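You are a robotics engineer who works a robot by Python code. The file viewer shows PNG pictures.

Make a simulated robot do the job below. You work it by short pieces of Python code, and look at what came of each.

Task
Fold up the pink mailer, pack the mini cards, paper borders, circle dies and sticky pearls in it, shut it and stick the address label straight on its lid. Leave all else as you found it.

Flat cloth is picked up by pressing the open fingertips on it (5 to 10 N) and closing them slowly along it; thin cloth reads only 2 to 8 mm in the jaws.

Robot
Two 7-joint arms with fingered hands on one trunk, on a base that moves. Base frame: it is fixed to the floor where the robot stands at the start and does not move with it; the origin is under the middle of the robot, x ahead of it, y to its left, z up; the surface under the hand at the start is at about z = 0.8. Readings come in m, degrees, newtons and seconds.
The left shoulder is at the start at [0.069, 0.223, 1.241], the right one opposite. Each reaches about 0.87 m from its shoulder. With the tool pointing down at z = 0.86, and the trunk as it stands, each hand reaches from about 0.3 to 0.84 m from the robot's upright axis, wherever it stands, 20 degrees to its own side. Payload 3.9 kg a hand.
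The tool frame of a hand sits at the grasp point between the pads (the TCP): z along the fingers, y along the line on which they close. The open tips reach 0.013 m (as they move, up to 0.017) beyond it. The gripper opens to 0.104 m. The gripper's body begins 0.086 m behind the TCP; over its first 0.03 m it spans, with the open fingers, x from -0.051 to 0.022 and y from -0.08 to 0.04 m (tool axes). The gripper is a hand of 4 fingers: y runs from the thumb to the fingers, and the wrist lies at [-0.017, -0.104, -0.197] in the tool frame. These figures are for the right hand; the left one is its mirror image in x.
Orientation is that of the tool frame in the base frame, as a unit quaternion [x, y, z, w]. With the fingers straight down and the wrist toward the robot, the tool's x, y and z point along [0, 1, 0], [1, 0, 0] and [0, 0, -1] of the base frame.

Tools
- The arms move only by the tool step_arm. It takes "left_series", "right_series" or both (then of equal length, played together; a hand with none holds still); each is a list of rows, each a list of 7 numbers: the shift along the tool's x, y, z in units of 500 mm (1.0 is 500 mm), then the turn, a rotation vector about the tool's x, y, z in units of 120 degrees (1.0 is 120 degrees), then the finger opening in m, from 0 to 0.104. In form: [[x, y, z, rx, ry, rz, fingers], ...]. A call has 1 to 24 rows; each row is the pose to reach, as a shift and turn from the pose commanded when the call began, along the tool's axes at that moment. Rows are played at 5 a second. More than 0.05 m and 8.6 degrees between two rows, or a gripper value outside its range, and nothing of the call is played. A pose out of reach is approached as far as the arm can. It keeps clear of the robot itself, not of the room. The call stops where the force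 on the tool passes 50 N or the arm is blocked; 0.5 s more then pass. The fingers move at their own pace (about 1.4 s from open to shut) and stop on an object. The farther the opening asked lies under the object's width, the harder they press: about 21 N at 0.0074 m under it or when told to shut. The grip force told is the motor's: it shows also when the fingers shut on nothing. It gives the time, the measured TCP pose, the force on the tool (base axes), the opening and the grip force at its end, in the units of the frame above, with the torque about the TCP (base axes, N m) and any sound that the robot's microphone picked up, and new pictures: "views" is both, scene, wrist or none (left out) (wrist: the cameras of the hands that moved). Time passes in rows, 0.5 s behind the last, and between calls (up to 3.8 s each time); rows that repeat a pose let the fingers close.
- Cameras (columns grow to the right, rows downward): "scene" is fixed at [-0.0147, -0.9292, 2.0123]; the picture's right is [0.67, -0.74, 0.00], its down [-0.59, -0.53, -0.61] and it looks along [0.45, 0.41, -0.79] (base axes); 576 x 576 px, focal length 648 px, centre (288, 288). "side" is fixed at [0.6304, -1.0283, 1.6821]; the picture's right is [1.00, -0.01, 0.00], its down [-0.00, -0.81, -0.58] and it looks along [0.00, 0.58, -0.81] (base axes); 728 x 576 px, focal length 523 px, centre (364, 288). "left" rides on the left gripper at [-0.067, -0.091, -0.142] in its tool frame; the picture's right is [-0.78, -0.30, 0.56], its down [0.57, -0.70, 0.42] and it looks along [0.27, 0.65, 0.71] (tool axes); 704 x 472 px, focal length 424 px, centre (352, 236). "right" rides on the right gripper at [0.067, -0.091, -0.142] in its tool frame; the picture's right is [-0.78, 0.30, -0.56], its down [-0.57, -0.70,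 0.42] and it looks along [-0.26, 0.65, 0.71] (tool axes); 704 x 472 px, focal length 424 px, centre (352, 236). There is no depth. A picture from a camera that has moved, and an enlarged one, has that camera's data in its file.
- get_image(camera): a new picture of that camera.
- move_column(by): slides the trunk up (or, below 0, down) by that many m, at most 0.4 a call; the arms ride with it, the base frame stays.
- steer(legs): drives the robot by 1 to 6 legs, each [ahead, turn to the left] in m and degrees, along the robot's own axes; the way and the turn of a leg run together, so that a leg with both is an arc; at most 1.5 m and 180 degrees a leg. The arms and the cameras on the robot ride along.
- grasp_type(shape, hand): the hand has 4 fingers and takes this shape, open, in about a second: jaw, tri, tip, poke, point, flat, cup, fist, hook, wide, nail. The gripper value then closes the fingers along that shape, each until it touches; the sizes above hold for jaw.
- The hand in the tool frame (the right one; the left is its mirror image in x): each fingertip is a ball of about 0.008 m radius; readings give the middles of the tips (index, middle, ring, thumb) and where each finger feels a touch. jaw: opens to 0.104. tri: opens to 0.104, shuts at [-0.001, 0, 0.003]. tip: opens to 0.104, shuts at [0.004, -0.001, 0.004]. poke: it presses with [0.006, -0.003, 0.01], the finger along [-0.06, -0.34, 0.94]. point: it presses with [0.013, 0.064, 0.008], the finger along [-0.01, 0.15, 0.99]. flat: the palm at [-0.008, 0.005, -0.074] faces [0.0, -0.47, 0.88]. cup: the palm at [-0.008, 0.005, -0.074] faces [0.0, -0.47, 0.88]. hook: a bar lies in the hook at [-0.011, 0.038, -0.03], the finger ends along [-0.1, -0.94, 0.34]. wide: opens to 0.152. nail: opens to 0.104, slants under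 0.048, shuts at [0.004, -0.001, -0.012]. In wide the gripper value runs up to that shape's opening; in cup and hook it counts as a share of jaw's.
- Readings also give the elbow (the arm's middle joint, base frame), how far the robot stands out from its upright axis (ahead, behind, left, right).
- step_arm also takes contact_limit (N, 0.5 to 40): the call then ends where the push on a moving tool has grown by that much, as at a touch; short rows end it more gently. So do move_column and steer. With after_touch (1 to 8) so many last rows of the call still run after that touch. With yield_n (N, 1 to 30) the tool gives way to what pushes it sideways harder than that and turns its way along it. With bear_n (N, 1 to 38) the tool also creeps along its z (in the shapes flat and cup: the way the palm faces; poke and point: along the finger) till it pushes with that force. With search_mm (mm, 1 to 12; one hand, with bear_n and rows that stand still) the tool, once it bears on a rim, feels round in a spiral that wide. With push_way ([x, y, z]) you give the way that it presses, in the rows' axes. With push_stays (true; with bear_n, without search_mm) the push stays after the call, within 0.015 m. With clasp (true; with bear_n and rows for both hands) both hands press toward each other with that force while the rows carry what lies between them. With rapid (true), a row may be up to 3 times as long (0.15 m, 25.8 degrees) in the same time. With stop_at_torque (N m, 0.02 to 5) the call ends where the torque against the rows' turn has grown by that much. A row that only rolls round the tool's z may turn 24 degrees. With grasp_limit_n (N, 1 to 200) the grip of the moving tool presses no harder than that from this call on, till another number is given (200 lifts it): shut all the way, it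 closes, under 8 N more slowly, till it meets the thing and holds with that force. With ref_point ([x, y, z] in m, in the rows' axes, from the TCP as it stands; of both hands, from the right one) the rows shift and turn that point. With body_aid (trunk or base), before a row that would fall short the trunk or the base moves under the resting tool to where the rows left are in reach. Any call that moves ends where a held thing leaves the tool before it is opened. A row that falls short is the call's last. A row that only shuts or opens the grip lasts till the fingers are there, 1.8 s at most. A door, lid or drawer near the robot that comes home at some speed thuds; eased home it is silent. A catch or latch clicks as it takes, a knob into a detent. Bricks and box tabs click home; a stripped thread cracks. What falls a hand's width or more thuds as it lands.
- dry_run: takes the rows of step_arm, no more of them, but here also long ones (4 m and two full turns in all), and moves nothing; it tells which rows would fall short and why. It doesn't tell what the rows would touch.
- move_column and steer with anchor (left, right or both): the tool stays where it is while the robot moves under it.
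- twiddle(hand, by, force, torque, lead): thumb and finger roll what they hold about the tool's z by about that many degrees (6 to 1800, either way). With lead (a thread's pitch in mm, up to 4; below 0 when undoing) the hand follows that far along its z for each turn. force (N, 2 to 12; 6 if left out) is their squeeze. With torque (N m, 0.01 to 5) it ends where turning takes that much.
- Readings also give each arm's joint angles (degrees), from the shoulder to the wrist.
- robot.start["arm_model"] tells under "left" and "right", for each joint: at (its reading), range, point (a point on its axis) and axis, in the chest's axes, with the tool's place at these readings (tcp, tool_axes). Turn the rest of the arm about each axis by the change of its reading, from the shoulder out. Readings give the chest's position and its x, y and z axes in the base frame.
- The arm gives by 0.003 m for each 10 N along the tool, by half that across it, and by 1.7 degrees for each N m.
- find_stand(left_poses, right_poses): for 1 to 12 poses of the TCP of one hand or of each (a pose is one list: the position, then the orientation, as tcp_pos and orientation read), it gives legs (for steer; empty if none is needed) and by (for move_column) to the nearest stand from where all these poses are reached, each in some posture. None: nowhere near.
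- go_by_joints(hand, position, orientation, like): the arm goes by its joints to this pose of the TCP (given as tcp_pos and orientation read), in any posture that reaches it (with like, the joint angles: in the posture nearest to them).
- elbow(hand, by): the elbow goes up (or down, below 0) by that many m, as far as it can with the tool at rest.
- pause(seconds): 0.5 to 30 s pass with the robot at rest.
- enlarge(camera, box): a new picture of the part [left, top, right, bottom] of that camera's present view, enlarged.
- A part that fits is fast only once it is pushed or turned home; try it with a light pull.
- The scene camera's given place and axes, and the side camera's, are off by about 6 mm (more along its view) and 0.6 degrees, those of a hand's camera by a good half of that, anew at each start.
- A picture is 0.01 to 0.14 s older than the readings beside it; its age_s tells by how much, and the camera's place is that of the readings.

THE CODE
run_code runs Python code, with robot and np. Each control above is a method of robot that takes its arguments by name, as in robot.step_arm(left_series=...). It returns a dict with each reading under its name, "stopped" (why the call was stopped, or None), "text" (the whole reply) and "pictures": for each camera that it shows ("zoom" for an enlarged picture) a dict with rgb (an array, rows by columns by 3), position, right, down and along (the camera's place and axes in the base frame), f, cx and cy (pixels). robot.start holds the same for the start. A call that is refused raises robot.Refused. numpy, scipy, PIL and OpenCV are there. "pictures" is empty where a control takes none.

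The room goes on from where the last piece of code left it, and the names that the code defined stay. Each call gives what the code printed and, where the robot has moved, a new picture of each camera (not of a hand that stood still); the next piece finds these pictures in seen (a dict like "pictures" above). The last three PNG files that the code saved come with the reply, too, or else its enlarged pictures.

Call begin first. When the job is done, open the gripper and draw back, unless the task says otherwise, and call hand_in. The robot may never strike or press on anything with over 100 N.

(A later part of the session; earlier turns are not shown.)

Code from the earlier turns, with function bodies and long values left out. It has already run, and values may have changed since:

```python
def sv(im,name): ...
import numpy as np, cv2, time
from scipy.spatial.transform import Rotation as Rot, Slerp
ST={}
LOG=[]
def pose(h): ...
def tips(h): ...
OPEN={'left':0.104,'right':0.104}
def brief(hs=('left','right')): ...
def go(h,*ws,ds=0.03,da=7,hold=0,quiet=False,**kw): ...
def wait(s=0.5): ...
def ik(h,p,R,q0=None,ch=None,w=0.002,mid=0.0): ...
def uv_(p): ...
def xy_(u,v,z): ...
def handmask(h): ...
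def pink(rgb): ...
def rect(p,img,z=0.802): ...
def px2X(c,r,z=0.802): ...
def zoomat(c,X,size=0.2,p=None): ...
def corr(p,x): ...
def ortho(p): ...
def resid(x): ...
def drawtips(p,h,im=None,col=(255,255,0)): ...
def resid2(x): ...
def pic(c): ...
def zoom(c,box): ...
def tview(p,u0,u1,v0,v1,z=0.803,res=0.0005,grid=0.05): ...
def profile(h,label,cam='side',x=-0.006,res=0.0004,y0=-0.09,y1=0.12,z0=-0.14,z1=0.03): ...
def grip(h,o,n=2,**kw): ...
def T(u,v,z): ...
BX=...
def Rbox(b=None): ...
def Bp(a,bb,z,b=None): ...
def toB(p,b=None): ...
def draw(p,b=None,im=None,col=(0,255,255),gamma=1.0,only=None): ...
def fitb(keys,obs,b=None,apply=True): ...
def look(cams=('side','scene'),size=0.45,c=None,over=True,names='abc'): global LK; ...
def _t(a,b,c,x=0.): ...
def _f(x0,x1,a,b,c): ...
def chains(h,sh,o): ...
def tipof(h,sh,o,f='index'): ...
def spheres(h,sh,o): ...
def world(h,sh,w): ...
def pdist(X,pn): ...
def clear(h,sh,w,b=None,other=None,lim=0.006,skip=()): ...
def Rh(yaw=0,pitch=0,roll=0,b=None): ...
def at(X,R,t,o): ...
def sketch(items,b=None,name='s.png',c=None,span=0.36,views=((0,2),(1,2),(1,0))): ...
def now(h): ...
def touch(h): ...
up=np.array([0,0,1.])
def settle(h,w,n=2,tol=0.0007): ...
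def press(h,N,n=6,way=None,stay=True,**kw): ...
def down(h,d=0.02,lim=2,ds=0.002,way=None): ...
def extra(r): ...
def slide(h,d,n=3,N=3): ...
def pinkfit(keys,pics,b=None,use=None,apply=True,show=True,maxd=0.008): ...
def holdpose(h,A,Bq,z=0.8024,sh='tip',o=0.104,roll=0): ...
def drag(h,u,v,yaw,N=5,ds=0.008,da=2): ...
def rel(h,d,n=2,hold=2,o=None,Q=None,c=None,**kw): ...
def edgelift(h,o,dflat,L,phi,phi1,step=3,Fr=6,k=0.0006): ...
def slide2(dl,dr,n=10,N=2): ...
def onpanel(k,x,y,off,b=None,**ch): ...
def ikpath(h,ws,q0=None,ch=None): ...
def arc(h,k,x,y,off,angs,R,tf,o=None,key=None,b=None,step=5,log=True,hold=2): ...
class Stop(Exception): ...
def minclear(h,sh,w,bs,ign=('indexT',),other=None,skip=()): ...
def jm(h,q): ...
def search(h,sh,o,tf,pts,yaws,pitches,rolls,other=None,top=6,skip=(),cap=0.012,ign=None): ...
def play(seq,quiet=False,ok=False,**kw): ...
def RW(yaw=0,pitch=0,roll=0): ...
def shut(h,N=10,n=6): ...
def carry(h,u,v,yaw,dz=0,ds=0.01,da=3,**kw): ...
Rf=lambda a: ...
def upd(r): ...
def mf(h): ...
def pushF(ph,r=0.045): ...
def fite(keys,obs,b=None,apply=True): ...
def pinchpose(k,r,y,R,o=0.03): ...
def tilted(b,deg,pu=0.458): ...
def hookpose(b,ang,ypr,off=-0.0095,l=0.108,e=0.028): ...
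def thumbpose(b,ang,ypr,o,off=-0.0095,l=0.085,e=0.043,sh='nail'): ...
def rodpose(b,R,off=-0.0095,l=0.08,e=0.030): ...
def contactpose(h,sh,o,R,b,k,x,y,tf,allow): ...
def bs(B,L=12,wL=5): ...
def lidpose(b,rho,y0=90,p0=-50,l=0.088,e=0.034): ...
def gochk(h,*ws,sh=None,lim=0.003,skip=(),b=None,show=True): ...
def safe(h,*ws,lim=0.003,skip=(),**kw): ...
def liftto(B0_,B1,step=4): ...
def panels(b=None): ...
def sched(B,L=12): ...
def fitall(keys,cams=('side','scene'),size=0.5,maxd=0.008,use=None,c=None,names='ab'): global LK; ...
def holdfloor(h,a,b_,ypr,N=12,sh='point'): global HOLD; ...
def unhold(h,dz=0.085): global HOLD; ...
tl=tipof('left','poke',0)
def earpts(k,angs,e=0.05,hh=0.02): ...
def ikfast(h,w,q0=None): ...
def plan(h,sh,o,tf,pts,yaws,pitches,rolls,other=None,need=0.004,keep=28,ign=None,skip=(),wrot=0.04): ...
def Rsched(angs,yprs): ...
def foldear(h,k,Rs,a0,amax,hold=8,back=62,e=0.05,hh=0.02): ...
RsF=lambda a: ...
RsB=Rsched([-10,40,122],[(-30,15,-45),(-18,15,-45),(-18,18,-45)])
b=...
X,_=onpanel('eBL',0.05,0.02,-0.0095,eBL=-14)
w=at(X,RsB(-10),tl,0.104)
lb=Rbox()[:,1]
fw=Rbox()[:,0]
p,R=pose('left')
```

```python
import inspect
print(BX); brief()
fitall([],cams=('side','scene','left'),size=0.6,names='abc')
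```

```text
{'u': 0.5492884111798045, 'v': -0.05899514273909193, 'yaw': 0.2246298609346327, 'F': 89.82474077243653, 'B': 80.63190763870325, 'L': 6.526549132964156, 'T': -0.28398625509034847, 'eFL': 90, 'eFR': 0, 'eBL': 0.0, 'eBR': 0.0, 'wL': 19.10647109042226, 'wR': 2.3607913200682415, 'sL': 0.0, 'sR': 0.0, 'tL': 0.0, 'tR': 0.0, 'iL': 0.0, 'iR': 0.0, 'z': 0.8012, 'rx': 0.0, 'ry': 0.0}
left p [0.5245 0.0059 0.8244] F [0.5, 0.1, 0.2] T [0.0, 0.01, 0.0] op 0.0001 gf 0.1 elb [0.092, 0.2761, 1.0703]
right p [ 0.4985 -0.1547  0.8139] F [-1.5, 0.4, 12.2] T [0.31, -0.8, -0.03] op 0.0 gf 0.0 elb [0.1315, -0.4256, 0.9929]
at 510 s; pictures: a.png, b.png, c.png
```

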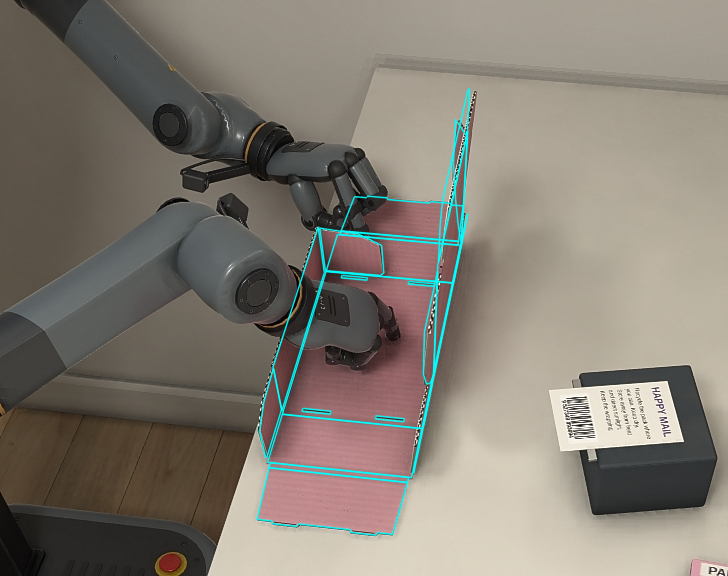

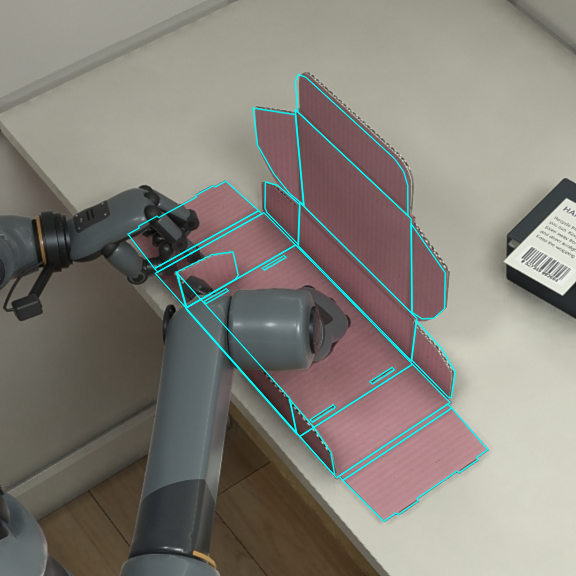

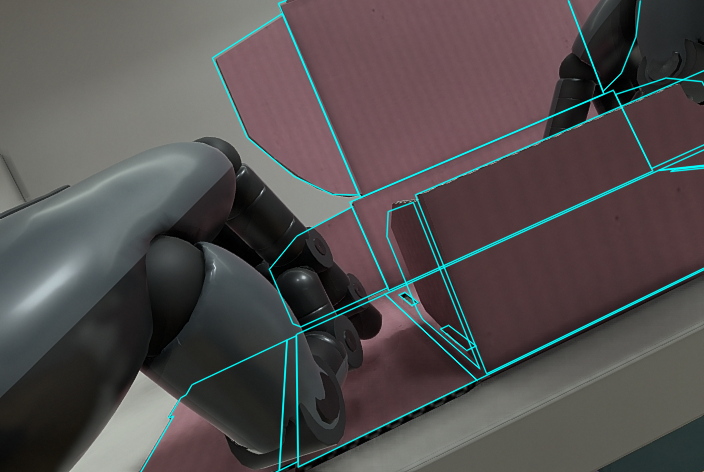

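```python
for a in (-8,20,60,100,122):
    print('angle',a)
    X,bb=onpanel('eBL',0.05,0.02,-0.0095,eBL=a)
    if a<0: X,bb2=onpanel('eBL',0.05,0.02,-0.0095,eBL=a); bb=dict(BX)
    search('left','poke',0.0,'index',[(X,bb)],range(-70,11,10),range(-15,50,10),range(-60,1,10),other=[now('right')],top=4)
```

```text
angle -8
(-70, -15, -20) clear 7.4 ('eBL', 'thumb2') [ 57.  24. -42.  27.  85. -83. -64.] [0.39 0.14 1.15]
angle 20
(-40, 15, -50) clear 8.5 ('eBL', 'thumb2') [ 28.  32. -10.  47. 106. -74. -42.] [0.29 0.22 1.07]
(-40, 5, -50) clear 9.4 ('eBL', 'thumb2') [ 41.  29. -12.  30.  98. -83. -46.] [0.34 0.2  1.11]
(-50, 5, -40) clear 8.5 ('eBL', 'index2') [ 41.  31. -20.  37.  98. -82. -50.] [0.34 0.2  1.11]
(-50, 25, -50) clear 9.0 ('table', 'ring2') [ 35.  28.  -2.  30. 103. -82. -55.] [0.32 0.2  1.09]
angle 60
(0, -5, -50) clear 10.1 ('eBL', 'index3') [  6.  50. -25.  91.  98. -36.   4.] [0.17 0.3  1.08]
(10, -5, -50) clear 10.1 ('eBL', 'index3') [  2.  52. -29.  99.  82. -23.  25.] [0.15 0.31 1.09]
(-10, -5, -50) clear 10.0 ('eBL', 'index3') [ 12.  46. -22.  82. 103. -49.  -8.] [0.2  0.28 1.07]
(-10, 5, -50) clear 10.0 ('eBL', 'index3') [  4.  46. -20.  89. 102. -38.  -8.] [0.17 0.29 1.07]
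angle 100
(-20, 35, -50) clear 10.2 ('eBL', 'index3') [  7.  58. -54.  96.  63.  23.  36.] [0.17 0.32 1.1 ]
(-30, 35, -50) clear 10.0 ('eBL', 'index3') [ 19.  61. -70.  88.  48.  33.  55.] [0.21 0.32 1.12]
(-20, 25, -50) clear 9.9 ('eBL', 'index3') [ 19.  64. -68.  95.  56.  22.  51.] [0.21 0.33 1.14]
(10, -5, -50) clear 9.8 ('eBL', 'index3') [ -3.  46. -26. 103.  67. -25.  33.] [0.13 0.29 1.06]
angle 122
(-60, 45, 0) clear 6.3 ('eBL', 'middle1') [ 26.  59. -75.  80.  25.  44.  25.] [0.24 0.31 1.13]
(10, -15, -50) clear 6.2 ('eBL', 'index2') [  8.  51. -33.  98.  83. -31.  27.] [0.18 0.3  1.08]
(-20, 15, -60) clear 5.8 ('sL', 'ring2') [  2.  34. -13.  85. 108. -45. -20.] [0.16 0.24 1.03]
(-40, 35, -50) clear 5.5 ('eFL', 'thumb2') [ 29.  58. -81.  79.  38.  40.  68.] [0.25 0.31 1.13]
at 510 s; pictures: none, as the robot has not moved
```

```python
print(np.round([toB(p) for p in panels()['eBL']['P']],4))
t=tipof('left','poke',0.0,'index')
for e in (0.05,0.056,0.06):
  for hh in (0.02,0.03):
    out=[]
    for ypr in [(y,p,r) for y in (-55,-45,-35,-25) for p in (-5,5,15,25) for r in (-60,-50,-40)]:
        R=Rh(*ypr); X,bb=onpanel('eBL',e,hh,-0.0125,eBL=0)
        c=minclear('left','poke',at(X,R,t,0.0),[BX],other=[now('right')]); out.append((round(c[0]*1000,1),c[1:],ypr))
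    out.sort(reverse=True)
    for o in out[:3]:
        R=Rh(*o[2]); w=at(X,R,t,0.); q,e1,e2,pp=ik('left',w[0],R,mid=0.15); print(e,hh,o,np.round(q),round(e1,4),round(e2,1),np.round(uv_(pp[3]),2))
```

```text
[[0.0735 0.105  0.8042]
 [0.0735 0.168  0.8042]
 [0.0742 0.172  0.8081]
 [0.0805 0.172  0.8466]
 [0.0826 0.147  0.8594]
 [0.0832 0.105  0.8629]]
0.05 0.02 (7.6, ('eBL', 'thumb2'), (-55, 15, -50)) [ 46.  26.  -2.  21.  90. -88. -56.] 0.026 3.7 [0.36 0.18 1.12]
0.05 0.02 (7.1, ('table', 'ring1'), (-55, 5, -50)) [ 49.  26. -12.  21.  91. -90. -54.] 0.0349 4.9 [0.37 0.17 1.13]
0.05 0.02 (6.4, ('eBL', 'thumb2'), (-55, -5, -40)) [ 53.  26. -25.  21.  91. -87. -56.] 0.0229 3.3 [0.38 0.16 1.15]
0.05 0.03 (12.0, ('eBL', 'thumb2'), (-55, -5, -50)) [ 53.  26. -21.  21.  91. -93. -51.] 0.0424 5.9 [0.38 0.16 1.15]
0.05 0.03 (9.3, ('eBL', 'thumb2'), (-55, 5, -50)) [ 50.  26. -12.  21.  91. -91. -53.] 0.0325 4.6 [0.37 0.17 1.14]
0.05 0.03 (9.3, ('eBL', 'thumb2'), (-55, -5, -40)) [ 54.  26. -25.  21.  91. -88. -55.] 0.0209 3.0 [0.38 0.16 1.15]
0.056 0.02 (10.4, ('eBL', 'thumb2'), (-55, -5, -40)) [ 53.  26. -25.  21.  91. -87. -56.] 0.0239 3.4 [0.38 0.16 1.15]
0.056 0.02 (10.3, ('eBL', 'thumb2'), (-55, 5, -40)) [ 50.  27. -15.  21.  91. -86. -59.] 0.0162 2.3 [0.37 0.17 1.14]
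0.056 0.02 (9.9, ('eBL', 'index2'), (-55, 15, -40)) [ 47.  27.  -5.  21.  90. -85. -63.] 0.0098 1.4 [0.36 0.18 1.13]
0.056 0.03 (12.9, ('eBL', 'index3'), (-55, -5, -50)) [ 53.  26. -21.  21.  91. -93. -52.] 0.0434 6.1 [0.38 0.16 1.15]
0.056 0.03 (12.8, ('eBL', 'index3'), (-45, -5, -50)) [ 51.  27. -16.  21.  91. -89. -47.] 0.0286 4.0 [0.37 0.17 1.14]
0.056 0.03 (12.5, ('eBL', 'index3'), (-55, 5, -50)) [ 50.  27. -12.  21.  91. -91. -53.] 0.0337 4.7 [0.37 0.17 1.14]
0.06 0.02 (12.3, ('eBL', 'index2'), (-55, -5, -40)) [ 53.  27. -25.  21.  91. -87. -56.] 0.0246 3.5 [0.38 0.16 1.15]
0.06 0.02 (11.7, ('eBL', 'thumb2'), (-45, -5, -40)) [ 51.  27. -21.  21.  91. -83. -51.] 0.0109 1.5 [0.38 0.17 1.14]
0.06 0.02 (11.2, ('eBL', 'index2'), (-55, 5, -40)) [ 50.  27. -15.  21.  91. -86. -59.] 0.017 2.4 [0.37 0.17 1.14]
0.06 0.03 (12.9, ('eBL', 'index3'), (-55, -5, -50)) [ 53.  27. -21.  21.  91. -93. -52.] 0.0441 6.2 [0.38 0.17 1.15]
0.06 0.03 (12.8, ('eBL', 'index3'), (-45, -5, -50)) [ 51.  27. -16.  21.  91. -89. -47.] 0.0294 4.1 [0.37 0.17 1.14]
0.06 0.03 (12.5, ('eBL', 'index3'), (-35, -5, -50)) [ 49.  28. -12.  21.  91. -85. -44.] 0.0134 1.9 [0.37 0.18 1.13]
at 510 s; pictures: none, as the robot has not moved
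```

```python
for e,hh in ((0.057,0.025),(0.06,0.025)):
    out=[]
    for ypr in [(y,p,r) for y in (-45,-38,-30,-20) for p in (0,10,20,30) for r in (-55,-48,-40,-32)]:
        R=Rh(*ypr); X,bb=onpanel('eBL',e,hh,-0.0135,eBL=0)
        c=minclear('left','poke',at(X,R,t,0.0),[BX],other=[now('right')]); out.append((round(c[0]*1000,1),c[1:],ypr))
    out.sort(reverse=True); n=0
    for o in out[:30]:
        R=Rh(*o[2]); w=at(X,R,t,0.); q,e1,e2,pp=ik('left',w[0],R,mid=0.15)
        if e1<0.002 and q[3]>30: print(e,hh,o,np.round(q),np.round(uv_(pp[3]),2)); n+=1
        if n>4: break
```

```text
0.057 0.025 (10.4, ('eBL', 'thumb2'), (-38, 10, -48)) [ 39.  30. -10.  32. 100. -78. -46.] [0.33 0.2  1.1 ]
0.057 0.025 (9.6, ('eBL', 'thumb2'), (-45, 10, -40)) [ 39.  31. -15.  37.  99. -77. -50.] [0.33 0.21 1.1 ]
0.057 0.025 (9.4, ('eBL', 'index2'), (-38, 20, -48)) [ 27.  32.  -7.  47. 106. -69. -44.] [0.28 0.22 1.07]
0.057 0.025 (9.2, ('eBL', 'thumb2'), (-30, 0, -48)) [ 38.  32. -15.  37.  99. -76. -37.] [0.33 0.21 1.1 ]
0.057 0.025 (9.1, ('eBL', 'index2'), (-45, 20, -40)) [ 30.  33. -10.  47. 105. -71. -51.] [0.29 0.22 1.08]
0.06 0.025 (12.2, ('eBL', 'thumb2'), (-30, 0, -48)) [ 39.  32. -15.  36.  99. -76. -38.] [0.33 0.21 1.1 ]
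0.06 0.025 (10.9, ('eBL', 'thumb2'), (-38, 0, -40)) [ 40.  33. -21.  39.  97. -76. -41.] [0.33 0.21 1.11]
0.06 0.025 (10.9, ('eBL', 'index2'), (-45, 10, -40)) [ 40.  31. -15.  35.  99. -77. -50.] [0.33 0.21 1.11]
0.06 0.025 (10.4, ('eBL', 'thumb2'), (-20, 0, -48)) [ 26.  37. -18.  57. 102. -63. -24.] [0.28 0.24 1.08]
0.06 0.025 (10.4, ('eBL', 'index2'), (-30, 10, -48)) [ 27.  34. -13.  52. 104. -67. -35.] [0.28 0.23 1.07]
at 510 s; pictures: none, as the robot has not moved
```

```python
RsB=Rsched([-10,0,50,122],[(-32,12,-48),(-32,12,-48),(-20,15,-48),(-20,24,-50)])
for a in (0,20,50,80,100,112,122):
    X,bb=onpanel('eBL',0.055,0.023,-0.0095,eBL=a); w=at(X,RsB(a),t,0.)
    c=minclear('left','poke',w,[bb],other=[now('right')]); q,e1,e2,pp=ik('left',w[0],w[1],mid=0.15); print(a,round(c[0]*1000,1),c[1:],np.round(q),round(e1,4),np.round(uv_(pp[3]),2))
X0,_=onpanel('eBL',0.055,0.023,-0.014,eBL=0); R0=RsB(0); b_=Rbox()[:,1]; a_=Rbox()[:,0]
p,R=pose('left')
w1=(p+b_*0.045+up*0.01,R,0.)
w2=at(X0+b_*0.05-a_*0.06+up*0.005,R0,t,0.); w3=at(X0+b_*0.045,R0,t,0.); w4=at(X0,R0,t,0.)
gochk('left',w1,w2,w3,w4,lim=-1)
for w in (w1,w2,w3,w4):
    q,e1,e2,pp=ik('left',w[0],w[1],mid=0.15); print(np.round(q),round(e1,4),np.round(uv_(pp[3]),2),minclear('left','poke',w,[BX],ign=(),other=[now('right')]))
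```

```text
0 6.2 ('eBL', 'index2') [ 26.  34. -12.  53. 105. -66. -36.] 0.0 [0.28 0.23 1.07]
20 8.0 ('eBL', 'index2') [ 15.  38. -13.  68. 107. -57. -30.] 0.0 [0.22 0.25 1.06]
50 9.6 ('eBL', 'index3') [  3.  42. -14.  86. 105. -43. -21.] 0.0 [0.16 0.27 1.05]
80 9.9 ('eBL', 'index3') [ -2.  41. -14.  93. 104. -36. -20.] 0.0 [0.14 0.27 1.05]
100 9.7 ('eBL', 'index3') [ -4.  40. -16.  96. 103. -31. -19.] 0.0 [0.13 0.27 1.04]
112 1.9 ('eFL', 'thumb2') [ -4.  39. -17.  97. 102. -29. -19.] 0.0 [0.12 0.26 1.04]
122 -5.5 ('eFL', 'thumb2') [ -4.  38. -17.  97. 101. -27. -19.] 0.0 [0.12 0.26 1.04]
path clearance left 4.8 ('eBL', 'indexT')
[-19.  56. -32. 109.  63.  23. -10.] 0.0 [0.06 0.32 1.1 ] (0.024215619636525722, 'tL', 'indexT')
[ 15.  41.  -9.  64. 110. -68. -36.] 0.0 [0.22 0.27 1.07] (0.017219045040242836, 'iL', 'indexT')
[ 34.  33.  -6.  36. 102. -75. -45.] 0.0001 [0.31 0.22 1.09] (0.012699537747283225, 'table', 'ring2')
[ 27.  33. -12.  50. 105. -67. -37.] 0.0 [0.28 0.23 1.07] (0.004799999999999898, 'eBL', 'indexT')
at 510 s; pictures: none, as the robot has not moved
```

```python
RsB=Rsched([-10,0,50,122],[(-32,12,-48),(-32,12,-48),(-20,15,-48),(-20,17,-45)])
safe('left',w1,w2,w3,w4,hold=1,lim=0.003)
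print(toB(tips('left')[0]),mf('left'))
arc('left','eBL',0.055,0.023,-0.0095,[-4,20,50],RsB,'index',step=6)
arc('left','eBL',0.052,0.021,-0.0095,[50,80,105,122],RsB,'index',step=6)
BX['eBL']=122
fitall([],cams=('side','scene'),size=0.45,names='ab')
```

```text
path clearance left 4.8 ('eBL', 'indexT')
[0.089  0.1604 0.8226] [ 0.16 -0.38  0.4 ]
   | left hand out of reach, approached as far as the arm can: row 2 (row 2: the arm is stretched; short by 0.001 m and 8.0 degrees)
Traceback (most recent call last):
  File "code90", line 4, in <module>
    arc('left','eBL',0.055,0.023,-0.0095,[-4,20,50],RsB,'index',step=6)
    ~~~^^^^^^^^^^^^^^^^^^^^^^^^^^^^^^^^^^^^^^^^^^^^^^^^^^^^^^^^^^^^^^^^
  File "code38", line 9, in arc
    r=go(h,*ws,hold=hold,quiet=True)
  File "code44", line 11, in play
    if not ok and not(('contact_limit' in kw or 'stop_at_torque' in kw) and 'changed by as much' in r['text']): raise Stop(str(r['stopped']))
                                                                                                                ^^^^^^^^^^^^^^^^^^^^^^^^^^^^^
Stop: None
at 515 s; pictures: scene, right, left, side
```

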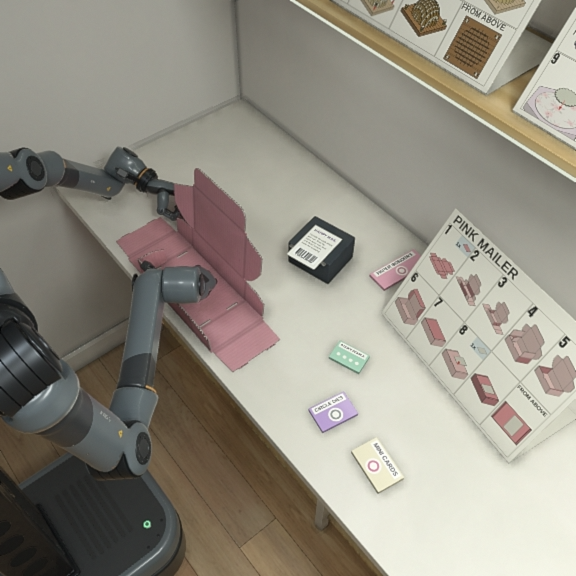

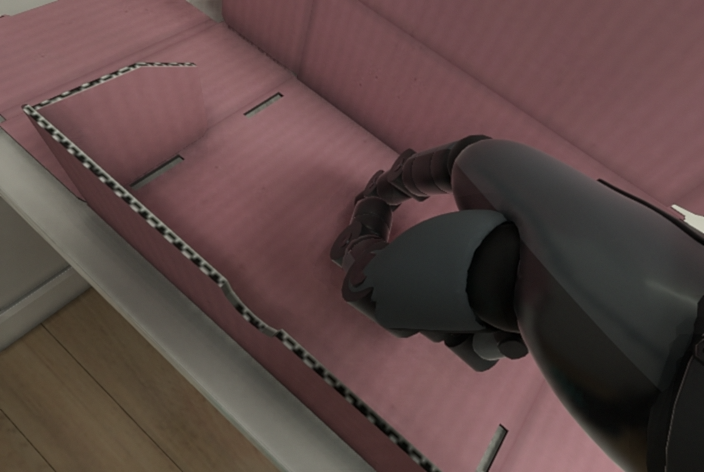

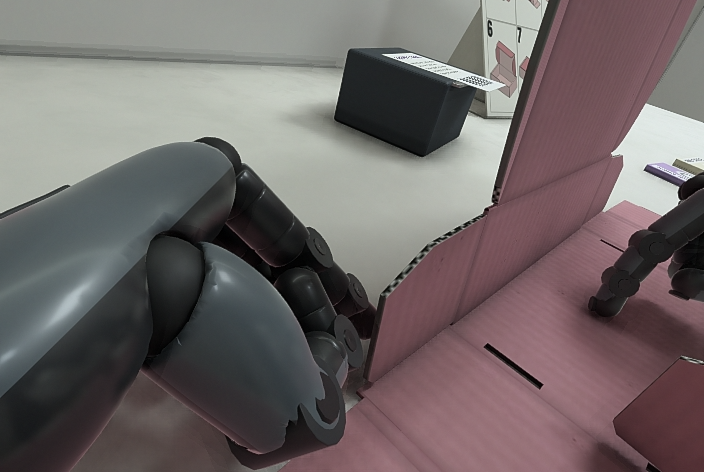

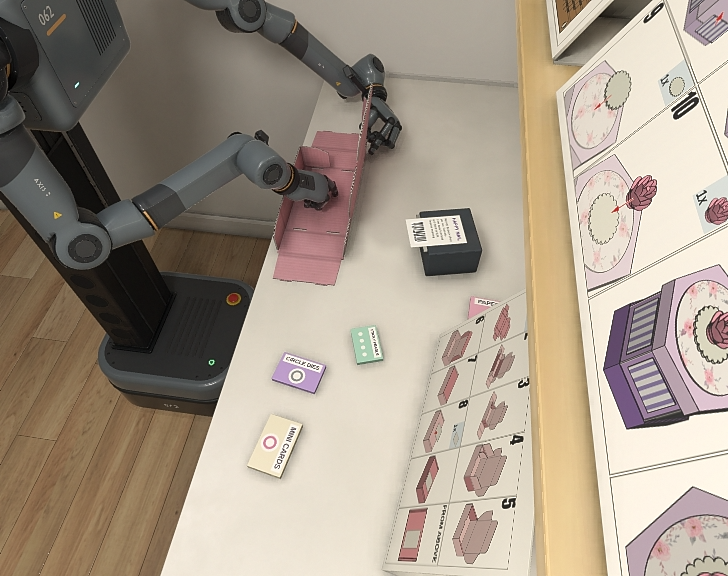

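```python
print(LOG[-1]); print(LOG[-2][-1500:])
p,R=pose('left'); print(np.degrees(Rot.from_matrix(R@RsB(0).T).as_rotvec()))
print(toB(tips('left')))
print([ (j['at'],j['range']) for j in robot.start['arm_model']['left']['joints']] if 'joints' in robot.start['arm_model']['left'] else robot.start['arm_model']['left'])
```

```text
clock: 515.2
left_tcp_pos: [0.6482, 0.0119, 0.8171]
left_orientation: [0.803, 0.39, -0.355, 0.277]
left_contact_force: [-0.5, 0.1, 0.5]
left_wrist_torque: [0.03, 0.02, 0.0]
left_opening: 0.0001
left_grip_force: 0.0
left_shape: poke
left_fingertips: [[-0.0075, 0.0001, 0.0029], [0.011, -0.0044, -0.0464], [0.0303, -0.0069, -0.0539], [-0.0073, -0.0029, -0.04]]
left_joint angles: [47.0, 33.4, -119.9, 17.3, 40.8, 74.2, 102.1]
left_elbow: [0.3566, 0.1514, 1.0989]
left hand out of reach, approached as far as the arm can: row 2 (row 2: the arm is stretched; short by 0.001 m and 8.0 degrees)
right_tcp_pos: [0.4984, -0.1546, 0.8136]
right_orientation: [0.637, 0.747, 0.066, -0.179]
right_contact_force: [-1.5, 0.4, 12.7]
right_wrist_torque: [0.3, -0.78, 0.02]
right_opening: 0.0961
right_grip_force: 0.1
right_shape: point
right_fingertips: [[0.0134, 0.0634, 0.0003], [-0.011, -0.0071, -0.0566], [-0.0301, -0.0101, -0.061], [0.0178, 0.0297, -0.0262]]
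right_touch: [[0.0087, 0.0701, 0.0048], -, -, -]
right_joint angles: [9.6, 13.1, -45.4, 99.6, 15.2, -61.3, 39.0]
right_elbow: [0.1302, -0.4226, 0.9912]
left joints allow a turn about the tool's z of: [0.0, 0.0]
trunk travel left (down, up): [-0.725, 0.215]
robot x, y, heading: [0.0255, -0.138, -8.2]
stands out: [0.661, 0.243, 0.493, 0.335]
chest position: [0.029, -0.142, 1.2722]
chest axes: [[0.9896, -0.1436, 0.0013], [0.1436, 0.9896, 0.0], [-0.0013, 0.0002, 1.0]]
clock: 514.2
left_tcp_pos: [0.6497, 0.014, 0.8189]
left_orientation: [0.805, 0.422, -0.328, 0.258]
left_contact_force: [0.1, -0.4, 0.4]
left_wrist_torque: [-0.03, -0.01, -0.01]
left_opening: 0.0001
left_grip_force: 0.1
left_shape: poke
left_fingertips: [[-0.0075, 0.0001, 0.0029], [0.011, -0.0044, -0.0464], [0.0303, -0.0069, -0.0539], [-0.0073, -0.0029, -0.04]]
left_joint angles: [46.8, 47.4, -100.6, 41.4, 21.6, 57.2, 100.6]
left_elbow: [0.3591, 0.2078, 1.1352]
right_tcp_pos: [0.4988, -0.1545, 0.8136]
right_orientation: [0.637, 0.747, 0.066, -0.179]
right_contact_force: [-0.8, -0.1, 13.1]
right_wrist_torque: [0.26, -0.8, -0.05]
right_opening: 0.0961
right_grip_force: 0.0
right_shape: point
right_fingertips: [[0.0134, 0.0634, 0.0003], [-0.011, -0.0071, -0.0566], [-0.0301, -0.0101, -0.061], [0.0178, 0.0297, -0.0262]]
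right_touch: [[0.0097, 0.0699, 0.005], -, -, -]
right_joint angles: [9.7, 13.1, -45.4, 99.6, 15.2, -61.4, 39.0]
right_elbow: [0.1302, -0.4255, 0.9933]
left joints allow a turn about the tool's z of: [0.0, -60.0]
trunk travel left (down, up): [-0.725, 0.215]
robot x, y, heading: [0.0255, -0.138, -8.2]
stands out: [0.658, 0.243, 0.487, 0.335]
chest position: [0.0293, -0.142, 1.2718]
chest axes: [[0.9896, -0.1436, 0.0011], [0.1436, 0.9896, 0.0], [-0.0011, 0.0001, 1.0]]
[45.1043 -5.0367 29.5678]
[[0.0875 0.1586 0.8213]
 [0.1027 0.2073 0.8353]
 [0.1097 0.2235 0.8241]
 [0.0956 0.1928 0.8461]]
{'at': [-1.62, 15.69, -36.31, 139.25, -11.37, -99.1, 35.43], 'range': [[-66.0, 170.0], [-23.0, 147.0], [-147.0, 147.0], [2.0, 144.0], [-164.0, 164.0], [-115.0, 115.0], [-172.0, 172.0]], 'point': [[0.0699, 0.1536, 0.0001], [0.0693, 0.2231, 0.0001], [0.0668, 0.2466, -0.0834], [0.0851, 0.2845, -0.2836], [0.1625, 0.2146, -0.2399], [0.3179, 0.1321, -0.0769], [0.351, 0.1321, -0.1209]], 'axis': [[0.0, -0.9554, -0.2954], [0.9996, 0.0084, -0.027], [0.0282, -0.2702, 0.9624], [-0.5912, -0.7808, -0.2019], [-0.5475, 0.5724, -0.6104], [-0.4629, -0.8149, -0.349], [-0.6017, -0.0003, 0.7987]], 'slides': [False, False, False, False, False, False, False], 'tcp': [0.4223, 0.1154, -0.2735], 'tool_axes': [[-0.0002, 1.0, 0.0001], [1.0, 0.0002, -0.0001], [-0.0001, 0.0001, -1.0]]}
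at 515 s; pictures: none, as the robot has not moved
```

```python
print(np.round(R,3)); print(np.round(R0,3)); print(np.round(RsB(0),3)); print(np.round(RsB(2.0),3)); print(np.round(Rh(-32,12,-48),3)); print(np.round(RsB(20),3)); print(np.round(Rh(-20,15,-48),3))
print(np.round(w4[1],3))
```

```text
[[ 0.444  0.823 -0.354]
 [ 0.43  -0.542 -0.722]
 [-0.786  0.168 -0.594]]
[[ 0.431  0.848 -0.309]
 [ 0.512 -0.512 -0.69 ]
 [-0.743  0.139 -0.655]]
[[ 0.356  0.54  -0.762]
 [-0.472 -0.6   -0.646]
 [-0.807  0.59   0.041]]
[[ 0.362  0.546 -0.756]
 [-0.469 -0.594 -0.653]
 [-0.806  0.591  0.041]]
[[ 0.356  0.54  -0.762]
 [-0.472 -0.6   -0.646]
 [-0.807  0.59   0.041]]
[[ 0.411  0.59  -0.695]
 [-0.44  -0.539 -0.718]
 [-0.799  0.601  0.038]]
[[ 0.486  0.653 -0.581]
 [-0.382 -0.439 -0.813]
 [-0.786  0.617  0.036]]
[[ 0.431  0.848 -0.309]
 [ 0.512 -0.512 -0.69 ]
 [-0.743  0.139 -0.655]]
at 515 s; pictures: none, as the robot has not moved
```

```python
import types,builtins
def gl(code):
    s=set(code.co_names)
    for c in code.co_consts:
        if isinstance(c,types.CodeType): s|=gl(c)
    return s
import dis
def loads(code):
    s={i.argval for i in dis.get_instructions(code) if i.opname in('LOAD_GLOBAL','LOAD_NAME')}
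    for c in code.co_consts:
        if isinstance(c,types.CodeType): s|=loads(c)
    return s
use={}
for n_,f_ in list(globals().items()):
    if isinstance(f_,types.FunctionType) and f_.__globals__ is globals():
        for g_ in loads(f_.__code__):
            if g_ in globals() and not isinstance(globals()[g_],(types.FunctionType,types.ModuleType,type)): use.setdefault(g_,[]).append(n_)
for k_,v_ in use.items(): print(k_,v_[:8])
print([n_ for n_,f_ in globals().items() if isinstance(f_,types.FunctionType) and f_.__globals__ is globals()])
```

```text
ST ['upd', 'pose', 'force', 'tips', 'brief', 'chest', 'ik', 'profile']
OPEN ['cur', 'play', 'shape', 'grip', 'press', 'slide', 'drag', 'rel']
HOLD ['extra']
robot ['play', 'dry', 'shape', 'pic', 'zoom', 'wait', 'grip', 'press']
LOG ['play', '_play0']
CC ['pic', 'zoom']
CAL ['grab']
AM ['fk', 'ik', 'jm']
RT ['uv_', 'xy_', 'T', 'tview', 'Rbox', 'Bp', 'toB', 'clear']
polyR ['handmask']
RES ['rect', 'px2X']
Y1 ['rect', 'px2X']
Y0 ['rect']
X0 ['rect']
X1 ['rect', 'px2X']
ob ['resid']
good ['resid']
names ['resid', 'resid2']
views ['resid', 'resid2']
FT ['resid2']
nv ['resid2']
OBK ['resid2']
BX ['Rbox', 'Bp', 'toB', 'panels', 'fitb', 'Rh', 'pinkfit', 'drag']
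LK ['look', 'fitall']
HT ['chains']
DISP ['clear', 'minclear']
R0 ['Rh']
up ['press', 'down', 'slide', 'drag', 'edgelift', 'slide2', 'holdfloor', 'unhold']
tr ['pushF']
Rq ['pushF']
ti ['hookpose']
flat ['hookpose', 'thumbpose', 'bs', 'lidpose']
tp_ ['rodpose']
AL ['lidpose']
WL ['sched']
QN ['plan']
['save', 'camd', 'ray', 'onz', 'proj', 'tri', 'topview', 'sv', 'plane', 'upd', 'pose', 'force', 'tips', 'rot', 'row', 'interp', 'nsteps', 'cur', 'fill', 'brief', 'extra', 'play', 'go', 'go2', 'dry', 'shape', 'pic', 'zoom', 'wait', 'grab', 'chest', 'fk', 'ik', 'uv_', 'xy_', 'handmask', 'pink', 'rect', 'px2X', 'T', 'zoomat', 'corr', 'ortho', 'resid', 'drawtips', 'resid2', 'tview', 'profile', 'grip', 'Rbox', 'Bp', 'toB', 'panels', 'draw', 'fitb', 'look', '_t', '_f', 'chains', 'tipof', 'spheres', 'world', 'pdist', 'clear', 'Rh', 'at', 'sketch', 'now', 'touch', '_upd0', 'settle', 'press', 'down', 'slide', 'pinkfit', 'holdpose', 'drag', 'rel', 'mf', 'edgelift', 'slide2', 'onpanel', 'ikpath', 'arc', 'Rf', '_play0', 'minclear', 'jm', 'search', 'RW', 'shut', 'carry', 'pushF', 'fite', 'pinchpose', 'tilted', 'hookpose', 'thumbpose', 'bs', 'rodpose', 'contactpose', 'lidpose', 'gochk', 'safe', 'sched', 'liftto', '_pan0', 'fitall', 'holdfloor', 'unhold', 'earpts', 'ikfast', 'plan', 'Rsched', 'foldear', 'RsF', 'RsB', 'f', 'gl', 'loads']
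at 515 s; pictures: none, as the robot has not moved
```

```python
R0=np.array([[0,1,0],[1,0,0],[0,0,-1.]])
assert np.abs(Rh(-32,12,-48)-w4[1]).max()<1e-6
_R00=R0.copy(); _Rh=Rh
def Rh(*a,**k):
    global R0
    R0=_R00; return _Rh(*a,**k)
RsB=Rsched([-10,0,50,122],[(-32,12,-48),(-32,12,-48),(-20,15,-48),(-20,17,-45)])
go('left',w4,hold=1,quiet=True)
print(toB(tips('left')[0]),mf('left'),ST['left_joint angles'])
arc('left','eBL',0.055,0.023,-0.0095,[-4,20,50],RsB,'index',step=6)
print(ST['left_joint angles'],uv_(ST['left_elbow']))
arc('left','eBL',0.052,0.021,-0.0095,[50,80,105,122],RsB,'index',step=6)
print(ST['left_joint angles'],uv_(ST['left_elbow']))
BX['eBL']=122
fitall([],cams=('side','scene'),size=0.45,names='ab')
```

```text
[0.0895 0.1623 0.8229] [-0.37  0.45  0.1 ] [45.6, 47.5, -96.6, 40.9, 17.5, 57.1, 101.9]
eBL 20: Fn -1.25 Fr -0.36 M 0.072  tip r 0.0552 off -0.0089 other [-0.71 -1.07 12.3 ] [0]
eBL 50: Fn -1.07 Fr -0.36 M 0.063  tip r 0.0558 off -0.0101 other [-0.63 -1.09 12.34] [0]
[27.8, 65.1, -75.8, 80.3, 24.8, 29.4, 86.2] [0.2371 0.3298 1.1509]
eBL 80: Fn -0.74 Fr -0.26 M 0.044  tip r 0.0555 off -0.0100 other [-0.75 -0.65 12.31] [0]
eBL 105: Fn -0.70 Fr 0.01 M 0.035  tip r 0.0500 off -0.0094 other [-0.23 -0.83 12.26] [0]
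eBL 122: Fn -0.33 Fr -0.36 M 0.025  tip r 0.0556 off -0.0189 other [-0.09 -0.38 11.95] [0]
[17.8, 61.9, -63.1, 93.2, 26.2, 13.2, 75.4] [0.2075 0.3248 1.1249]
at 525 s; pictures: scene, left, side, a.png, b.png
```

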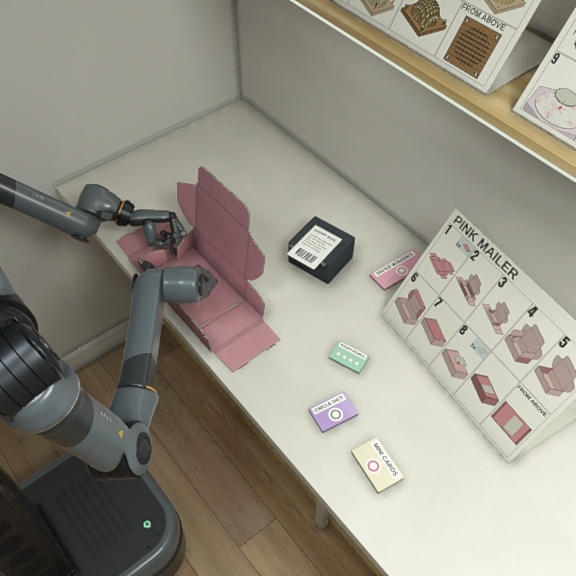

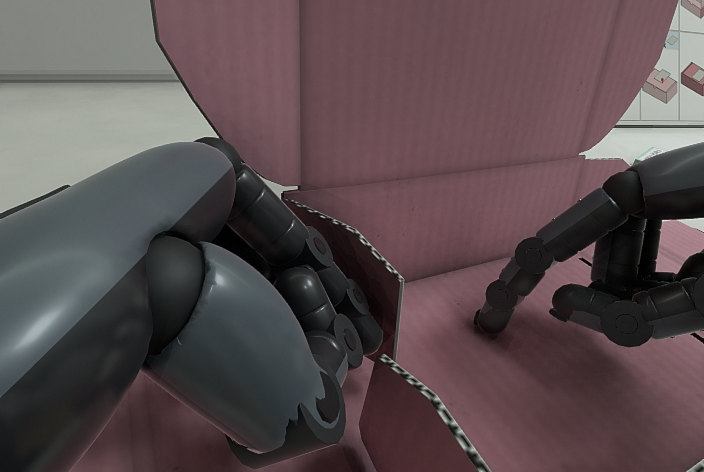

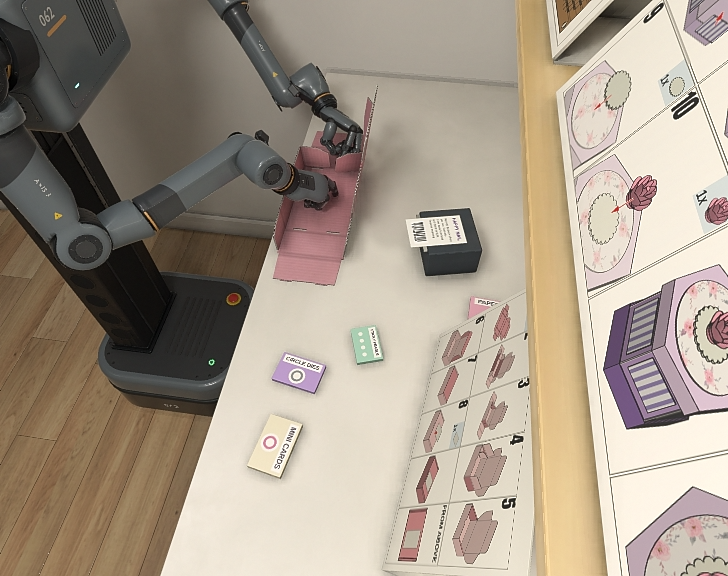

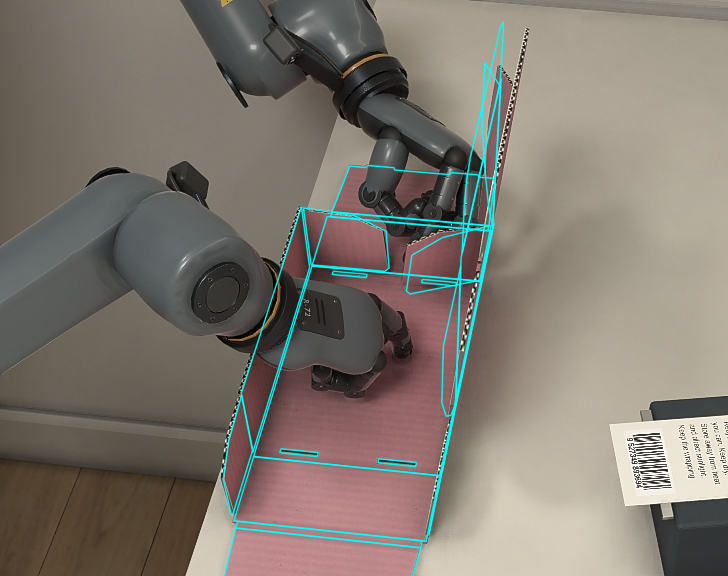

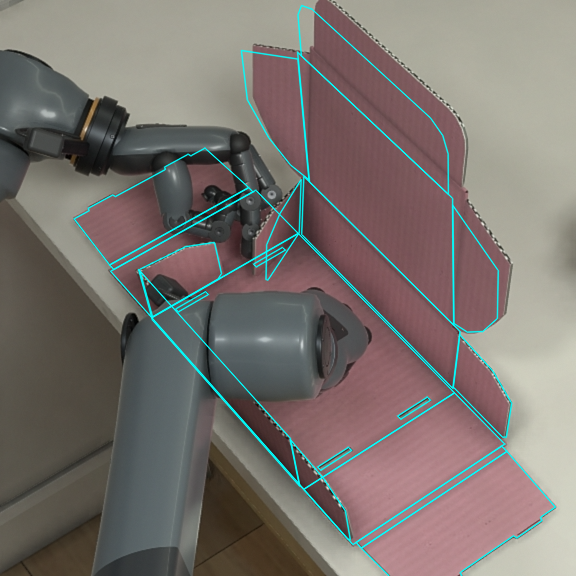

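```python
print(LOG[-1][:900])
X,bb=onpanel('eBL',0.052,0.021,-0.0095,eBL=122); print(toB(X))
r=wait(0.5); print(toB(tips('left')),mf('left'))
print(np.degrees(Rot.from_matrix(pose('left')[1]@RsB(122).T).as_rotvec()))
print(clear('left','poke',now('left'),lim=0.015))
sv(zoomat('scene',Bp(0.06,0.11,0.87),0.25)['rgb'],'a.png'); sv(zoomat('side',Bp(0.06,0.11,0.87),0.3)['rgb'],'b.png')
```

```text
clock: 525.2
left_tcp_pos: [0.5753, -0.0484, 0.8291]
left_orientation: [0.754, 0.52, -0.256, 0.309]
left_contact_force: [-0.4, 1.0, 0.3]
left_mean force: [0.23, 0.44, 0.21]
left_wrist_torque: [0.02, -0.01, -0.02]
left_opening: 0.0001
left_grip_force: 0.1
left_shape: poke
left_fingertips: [[-0.0059, -0.0077, -0.0013], [0.011, -0.0044, -0.0464], [0.0303, -0.0069, -0.0539], [-0.0068, -0.0027, -0.0406]]
left_touch: [[-0.0104, -0.0071, 0.0078], -, -, -]
left_joint angles: [17.8, 61.9, -63.1, 93.2, 26.2, 13.2, 75.4]
left_elbow: [0.2525, 0.2912, 1.1249]
right_tcp_pos: [0.4986, -0.1545, 0.8136]
right_orientation: [0.637, 0.747, 0.067, -0.179]
right_contact_force: [-0.3, 0.0, 12.4]
right_mean force: [-0.14, -0.36, 11.95]
right_wrist_torque: [0.26, -0.8, -0.05]
right_opening: 0.0958
right_grip_force: 0.0
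right_shape: point
right_fingertips: [[0.0134, 0.0631, -0.0006], [-0.011, -0.0071, -0.0566], [
[0.0263 0.0865 0.8312]
   | left_mean force: [-0.39, 0.69, -0.15] | left_touch: [[-0.01, -0.0075, 0.0078], -, -, -] | right_mean force: [-0.13, -0.22, 12.1]
[[0.0181 0.0925 0.8325]
 [0.0235 0.1365 0.8518]
 [0.0254 0.1552 0.8427]
 [0.0212 0.1201 0.8608]] [-0.48  0.63 -0.15]
[0.1679 0.3776 0.0539]
Traceback (most recent call last):
  File "code95", line 5, in <module>
    print(clear('left','poke',now('left'),lim=0.015))
          ~~~~~^^^^^^^^^^^^^^^^^^^^^^^^^^^^^^^^^^^^^
AttributeError: 'str' object has no attribute 'T'
at 526 s; pictures: scene, right, side
```

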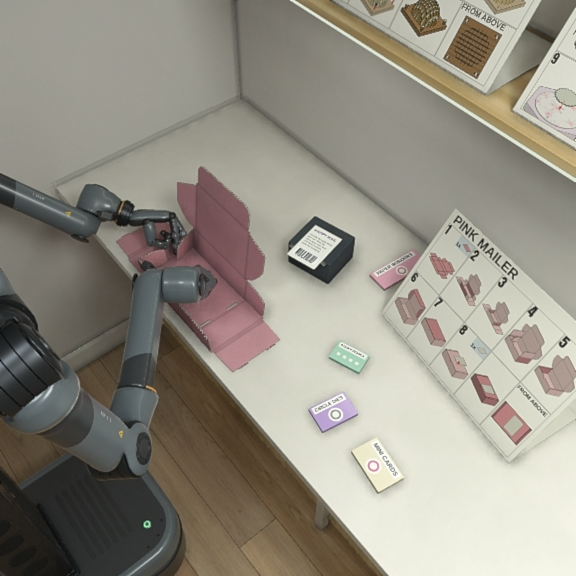

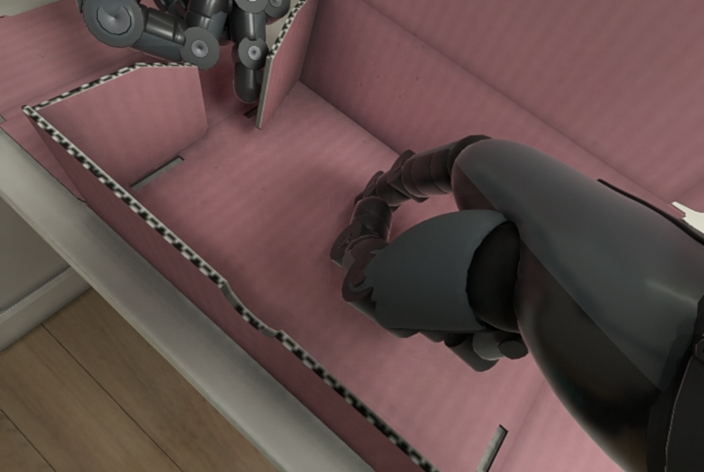

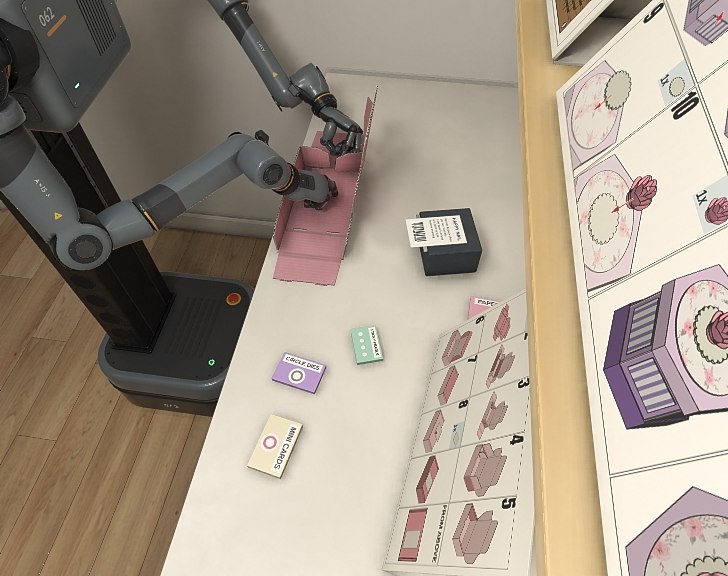

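```python
def nowpose(h): p,R=pose(h); return (p,R,OPEN[h])
print(minclear('left','poke',nowpose('left'),[dict(BX,eBL=112)]),OPEN)
for i in range(2):
    t=np.array(ST['left_fingertips'][0]); X,bb=onpanel('eBL',0.052,0.021,-0.0095,eBL=123)
    go('left',at(X,Rh(-14,20,-45),t,OPEN['left']),hold=2,ds=0.004,da=2,quiet=True); print(toB(tips('left')[0]),toB(X),mf('left'),ST['left_fingertips'][0],ST['left_touch'])
wait(8); print(toB(tips('left')[0]),mf('left'))
BX['eBL']=123
fitall([],cams=('side','scene','right'),size=0.45,names='abc')
```

```text
(-0.000975920646570174, 'eBL', 'index2') {'left': np.float64(0.0), 'right': np.float64(0.104)}
[0.0263 0.0867 0.8308] [0.0266 0.0857 0.8312] [-0.26  0.66 -0.19] [-0.0059, -0.0077, -0.0013] [[-0.0093, -0.0089, 0.0072], None, None, None]
[0.027  0.0845 0.831 ] [0.0266 0.0857 0.8312] [-0.51  0.53 -0.27] [-0.0059, -0.0077, -0.0013] [[-0.0098, -0.0081, 0.0081], None, None, None]
   | left_mean force: [-0.34, 0.41, 0.03] | left_touch: [[-0.0105, -0.0086, 0.0076], -, -, -] | right_mean force: [-0.33, -0.65, 12.11]
[0.0271 0.0846 0.8309] [-0.39  0.36  0.03]
at 537 s; pictures: scene, right, left, side, a.png, b.png, c.png
```

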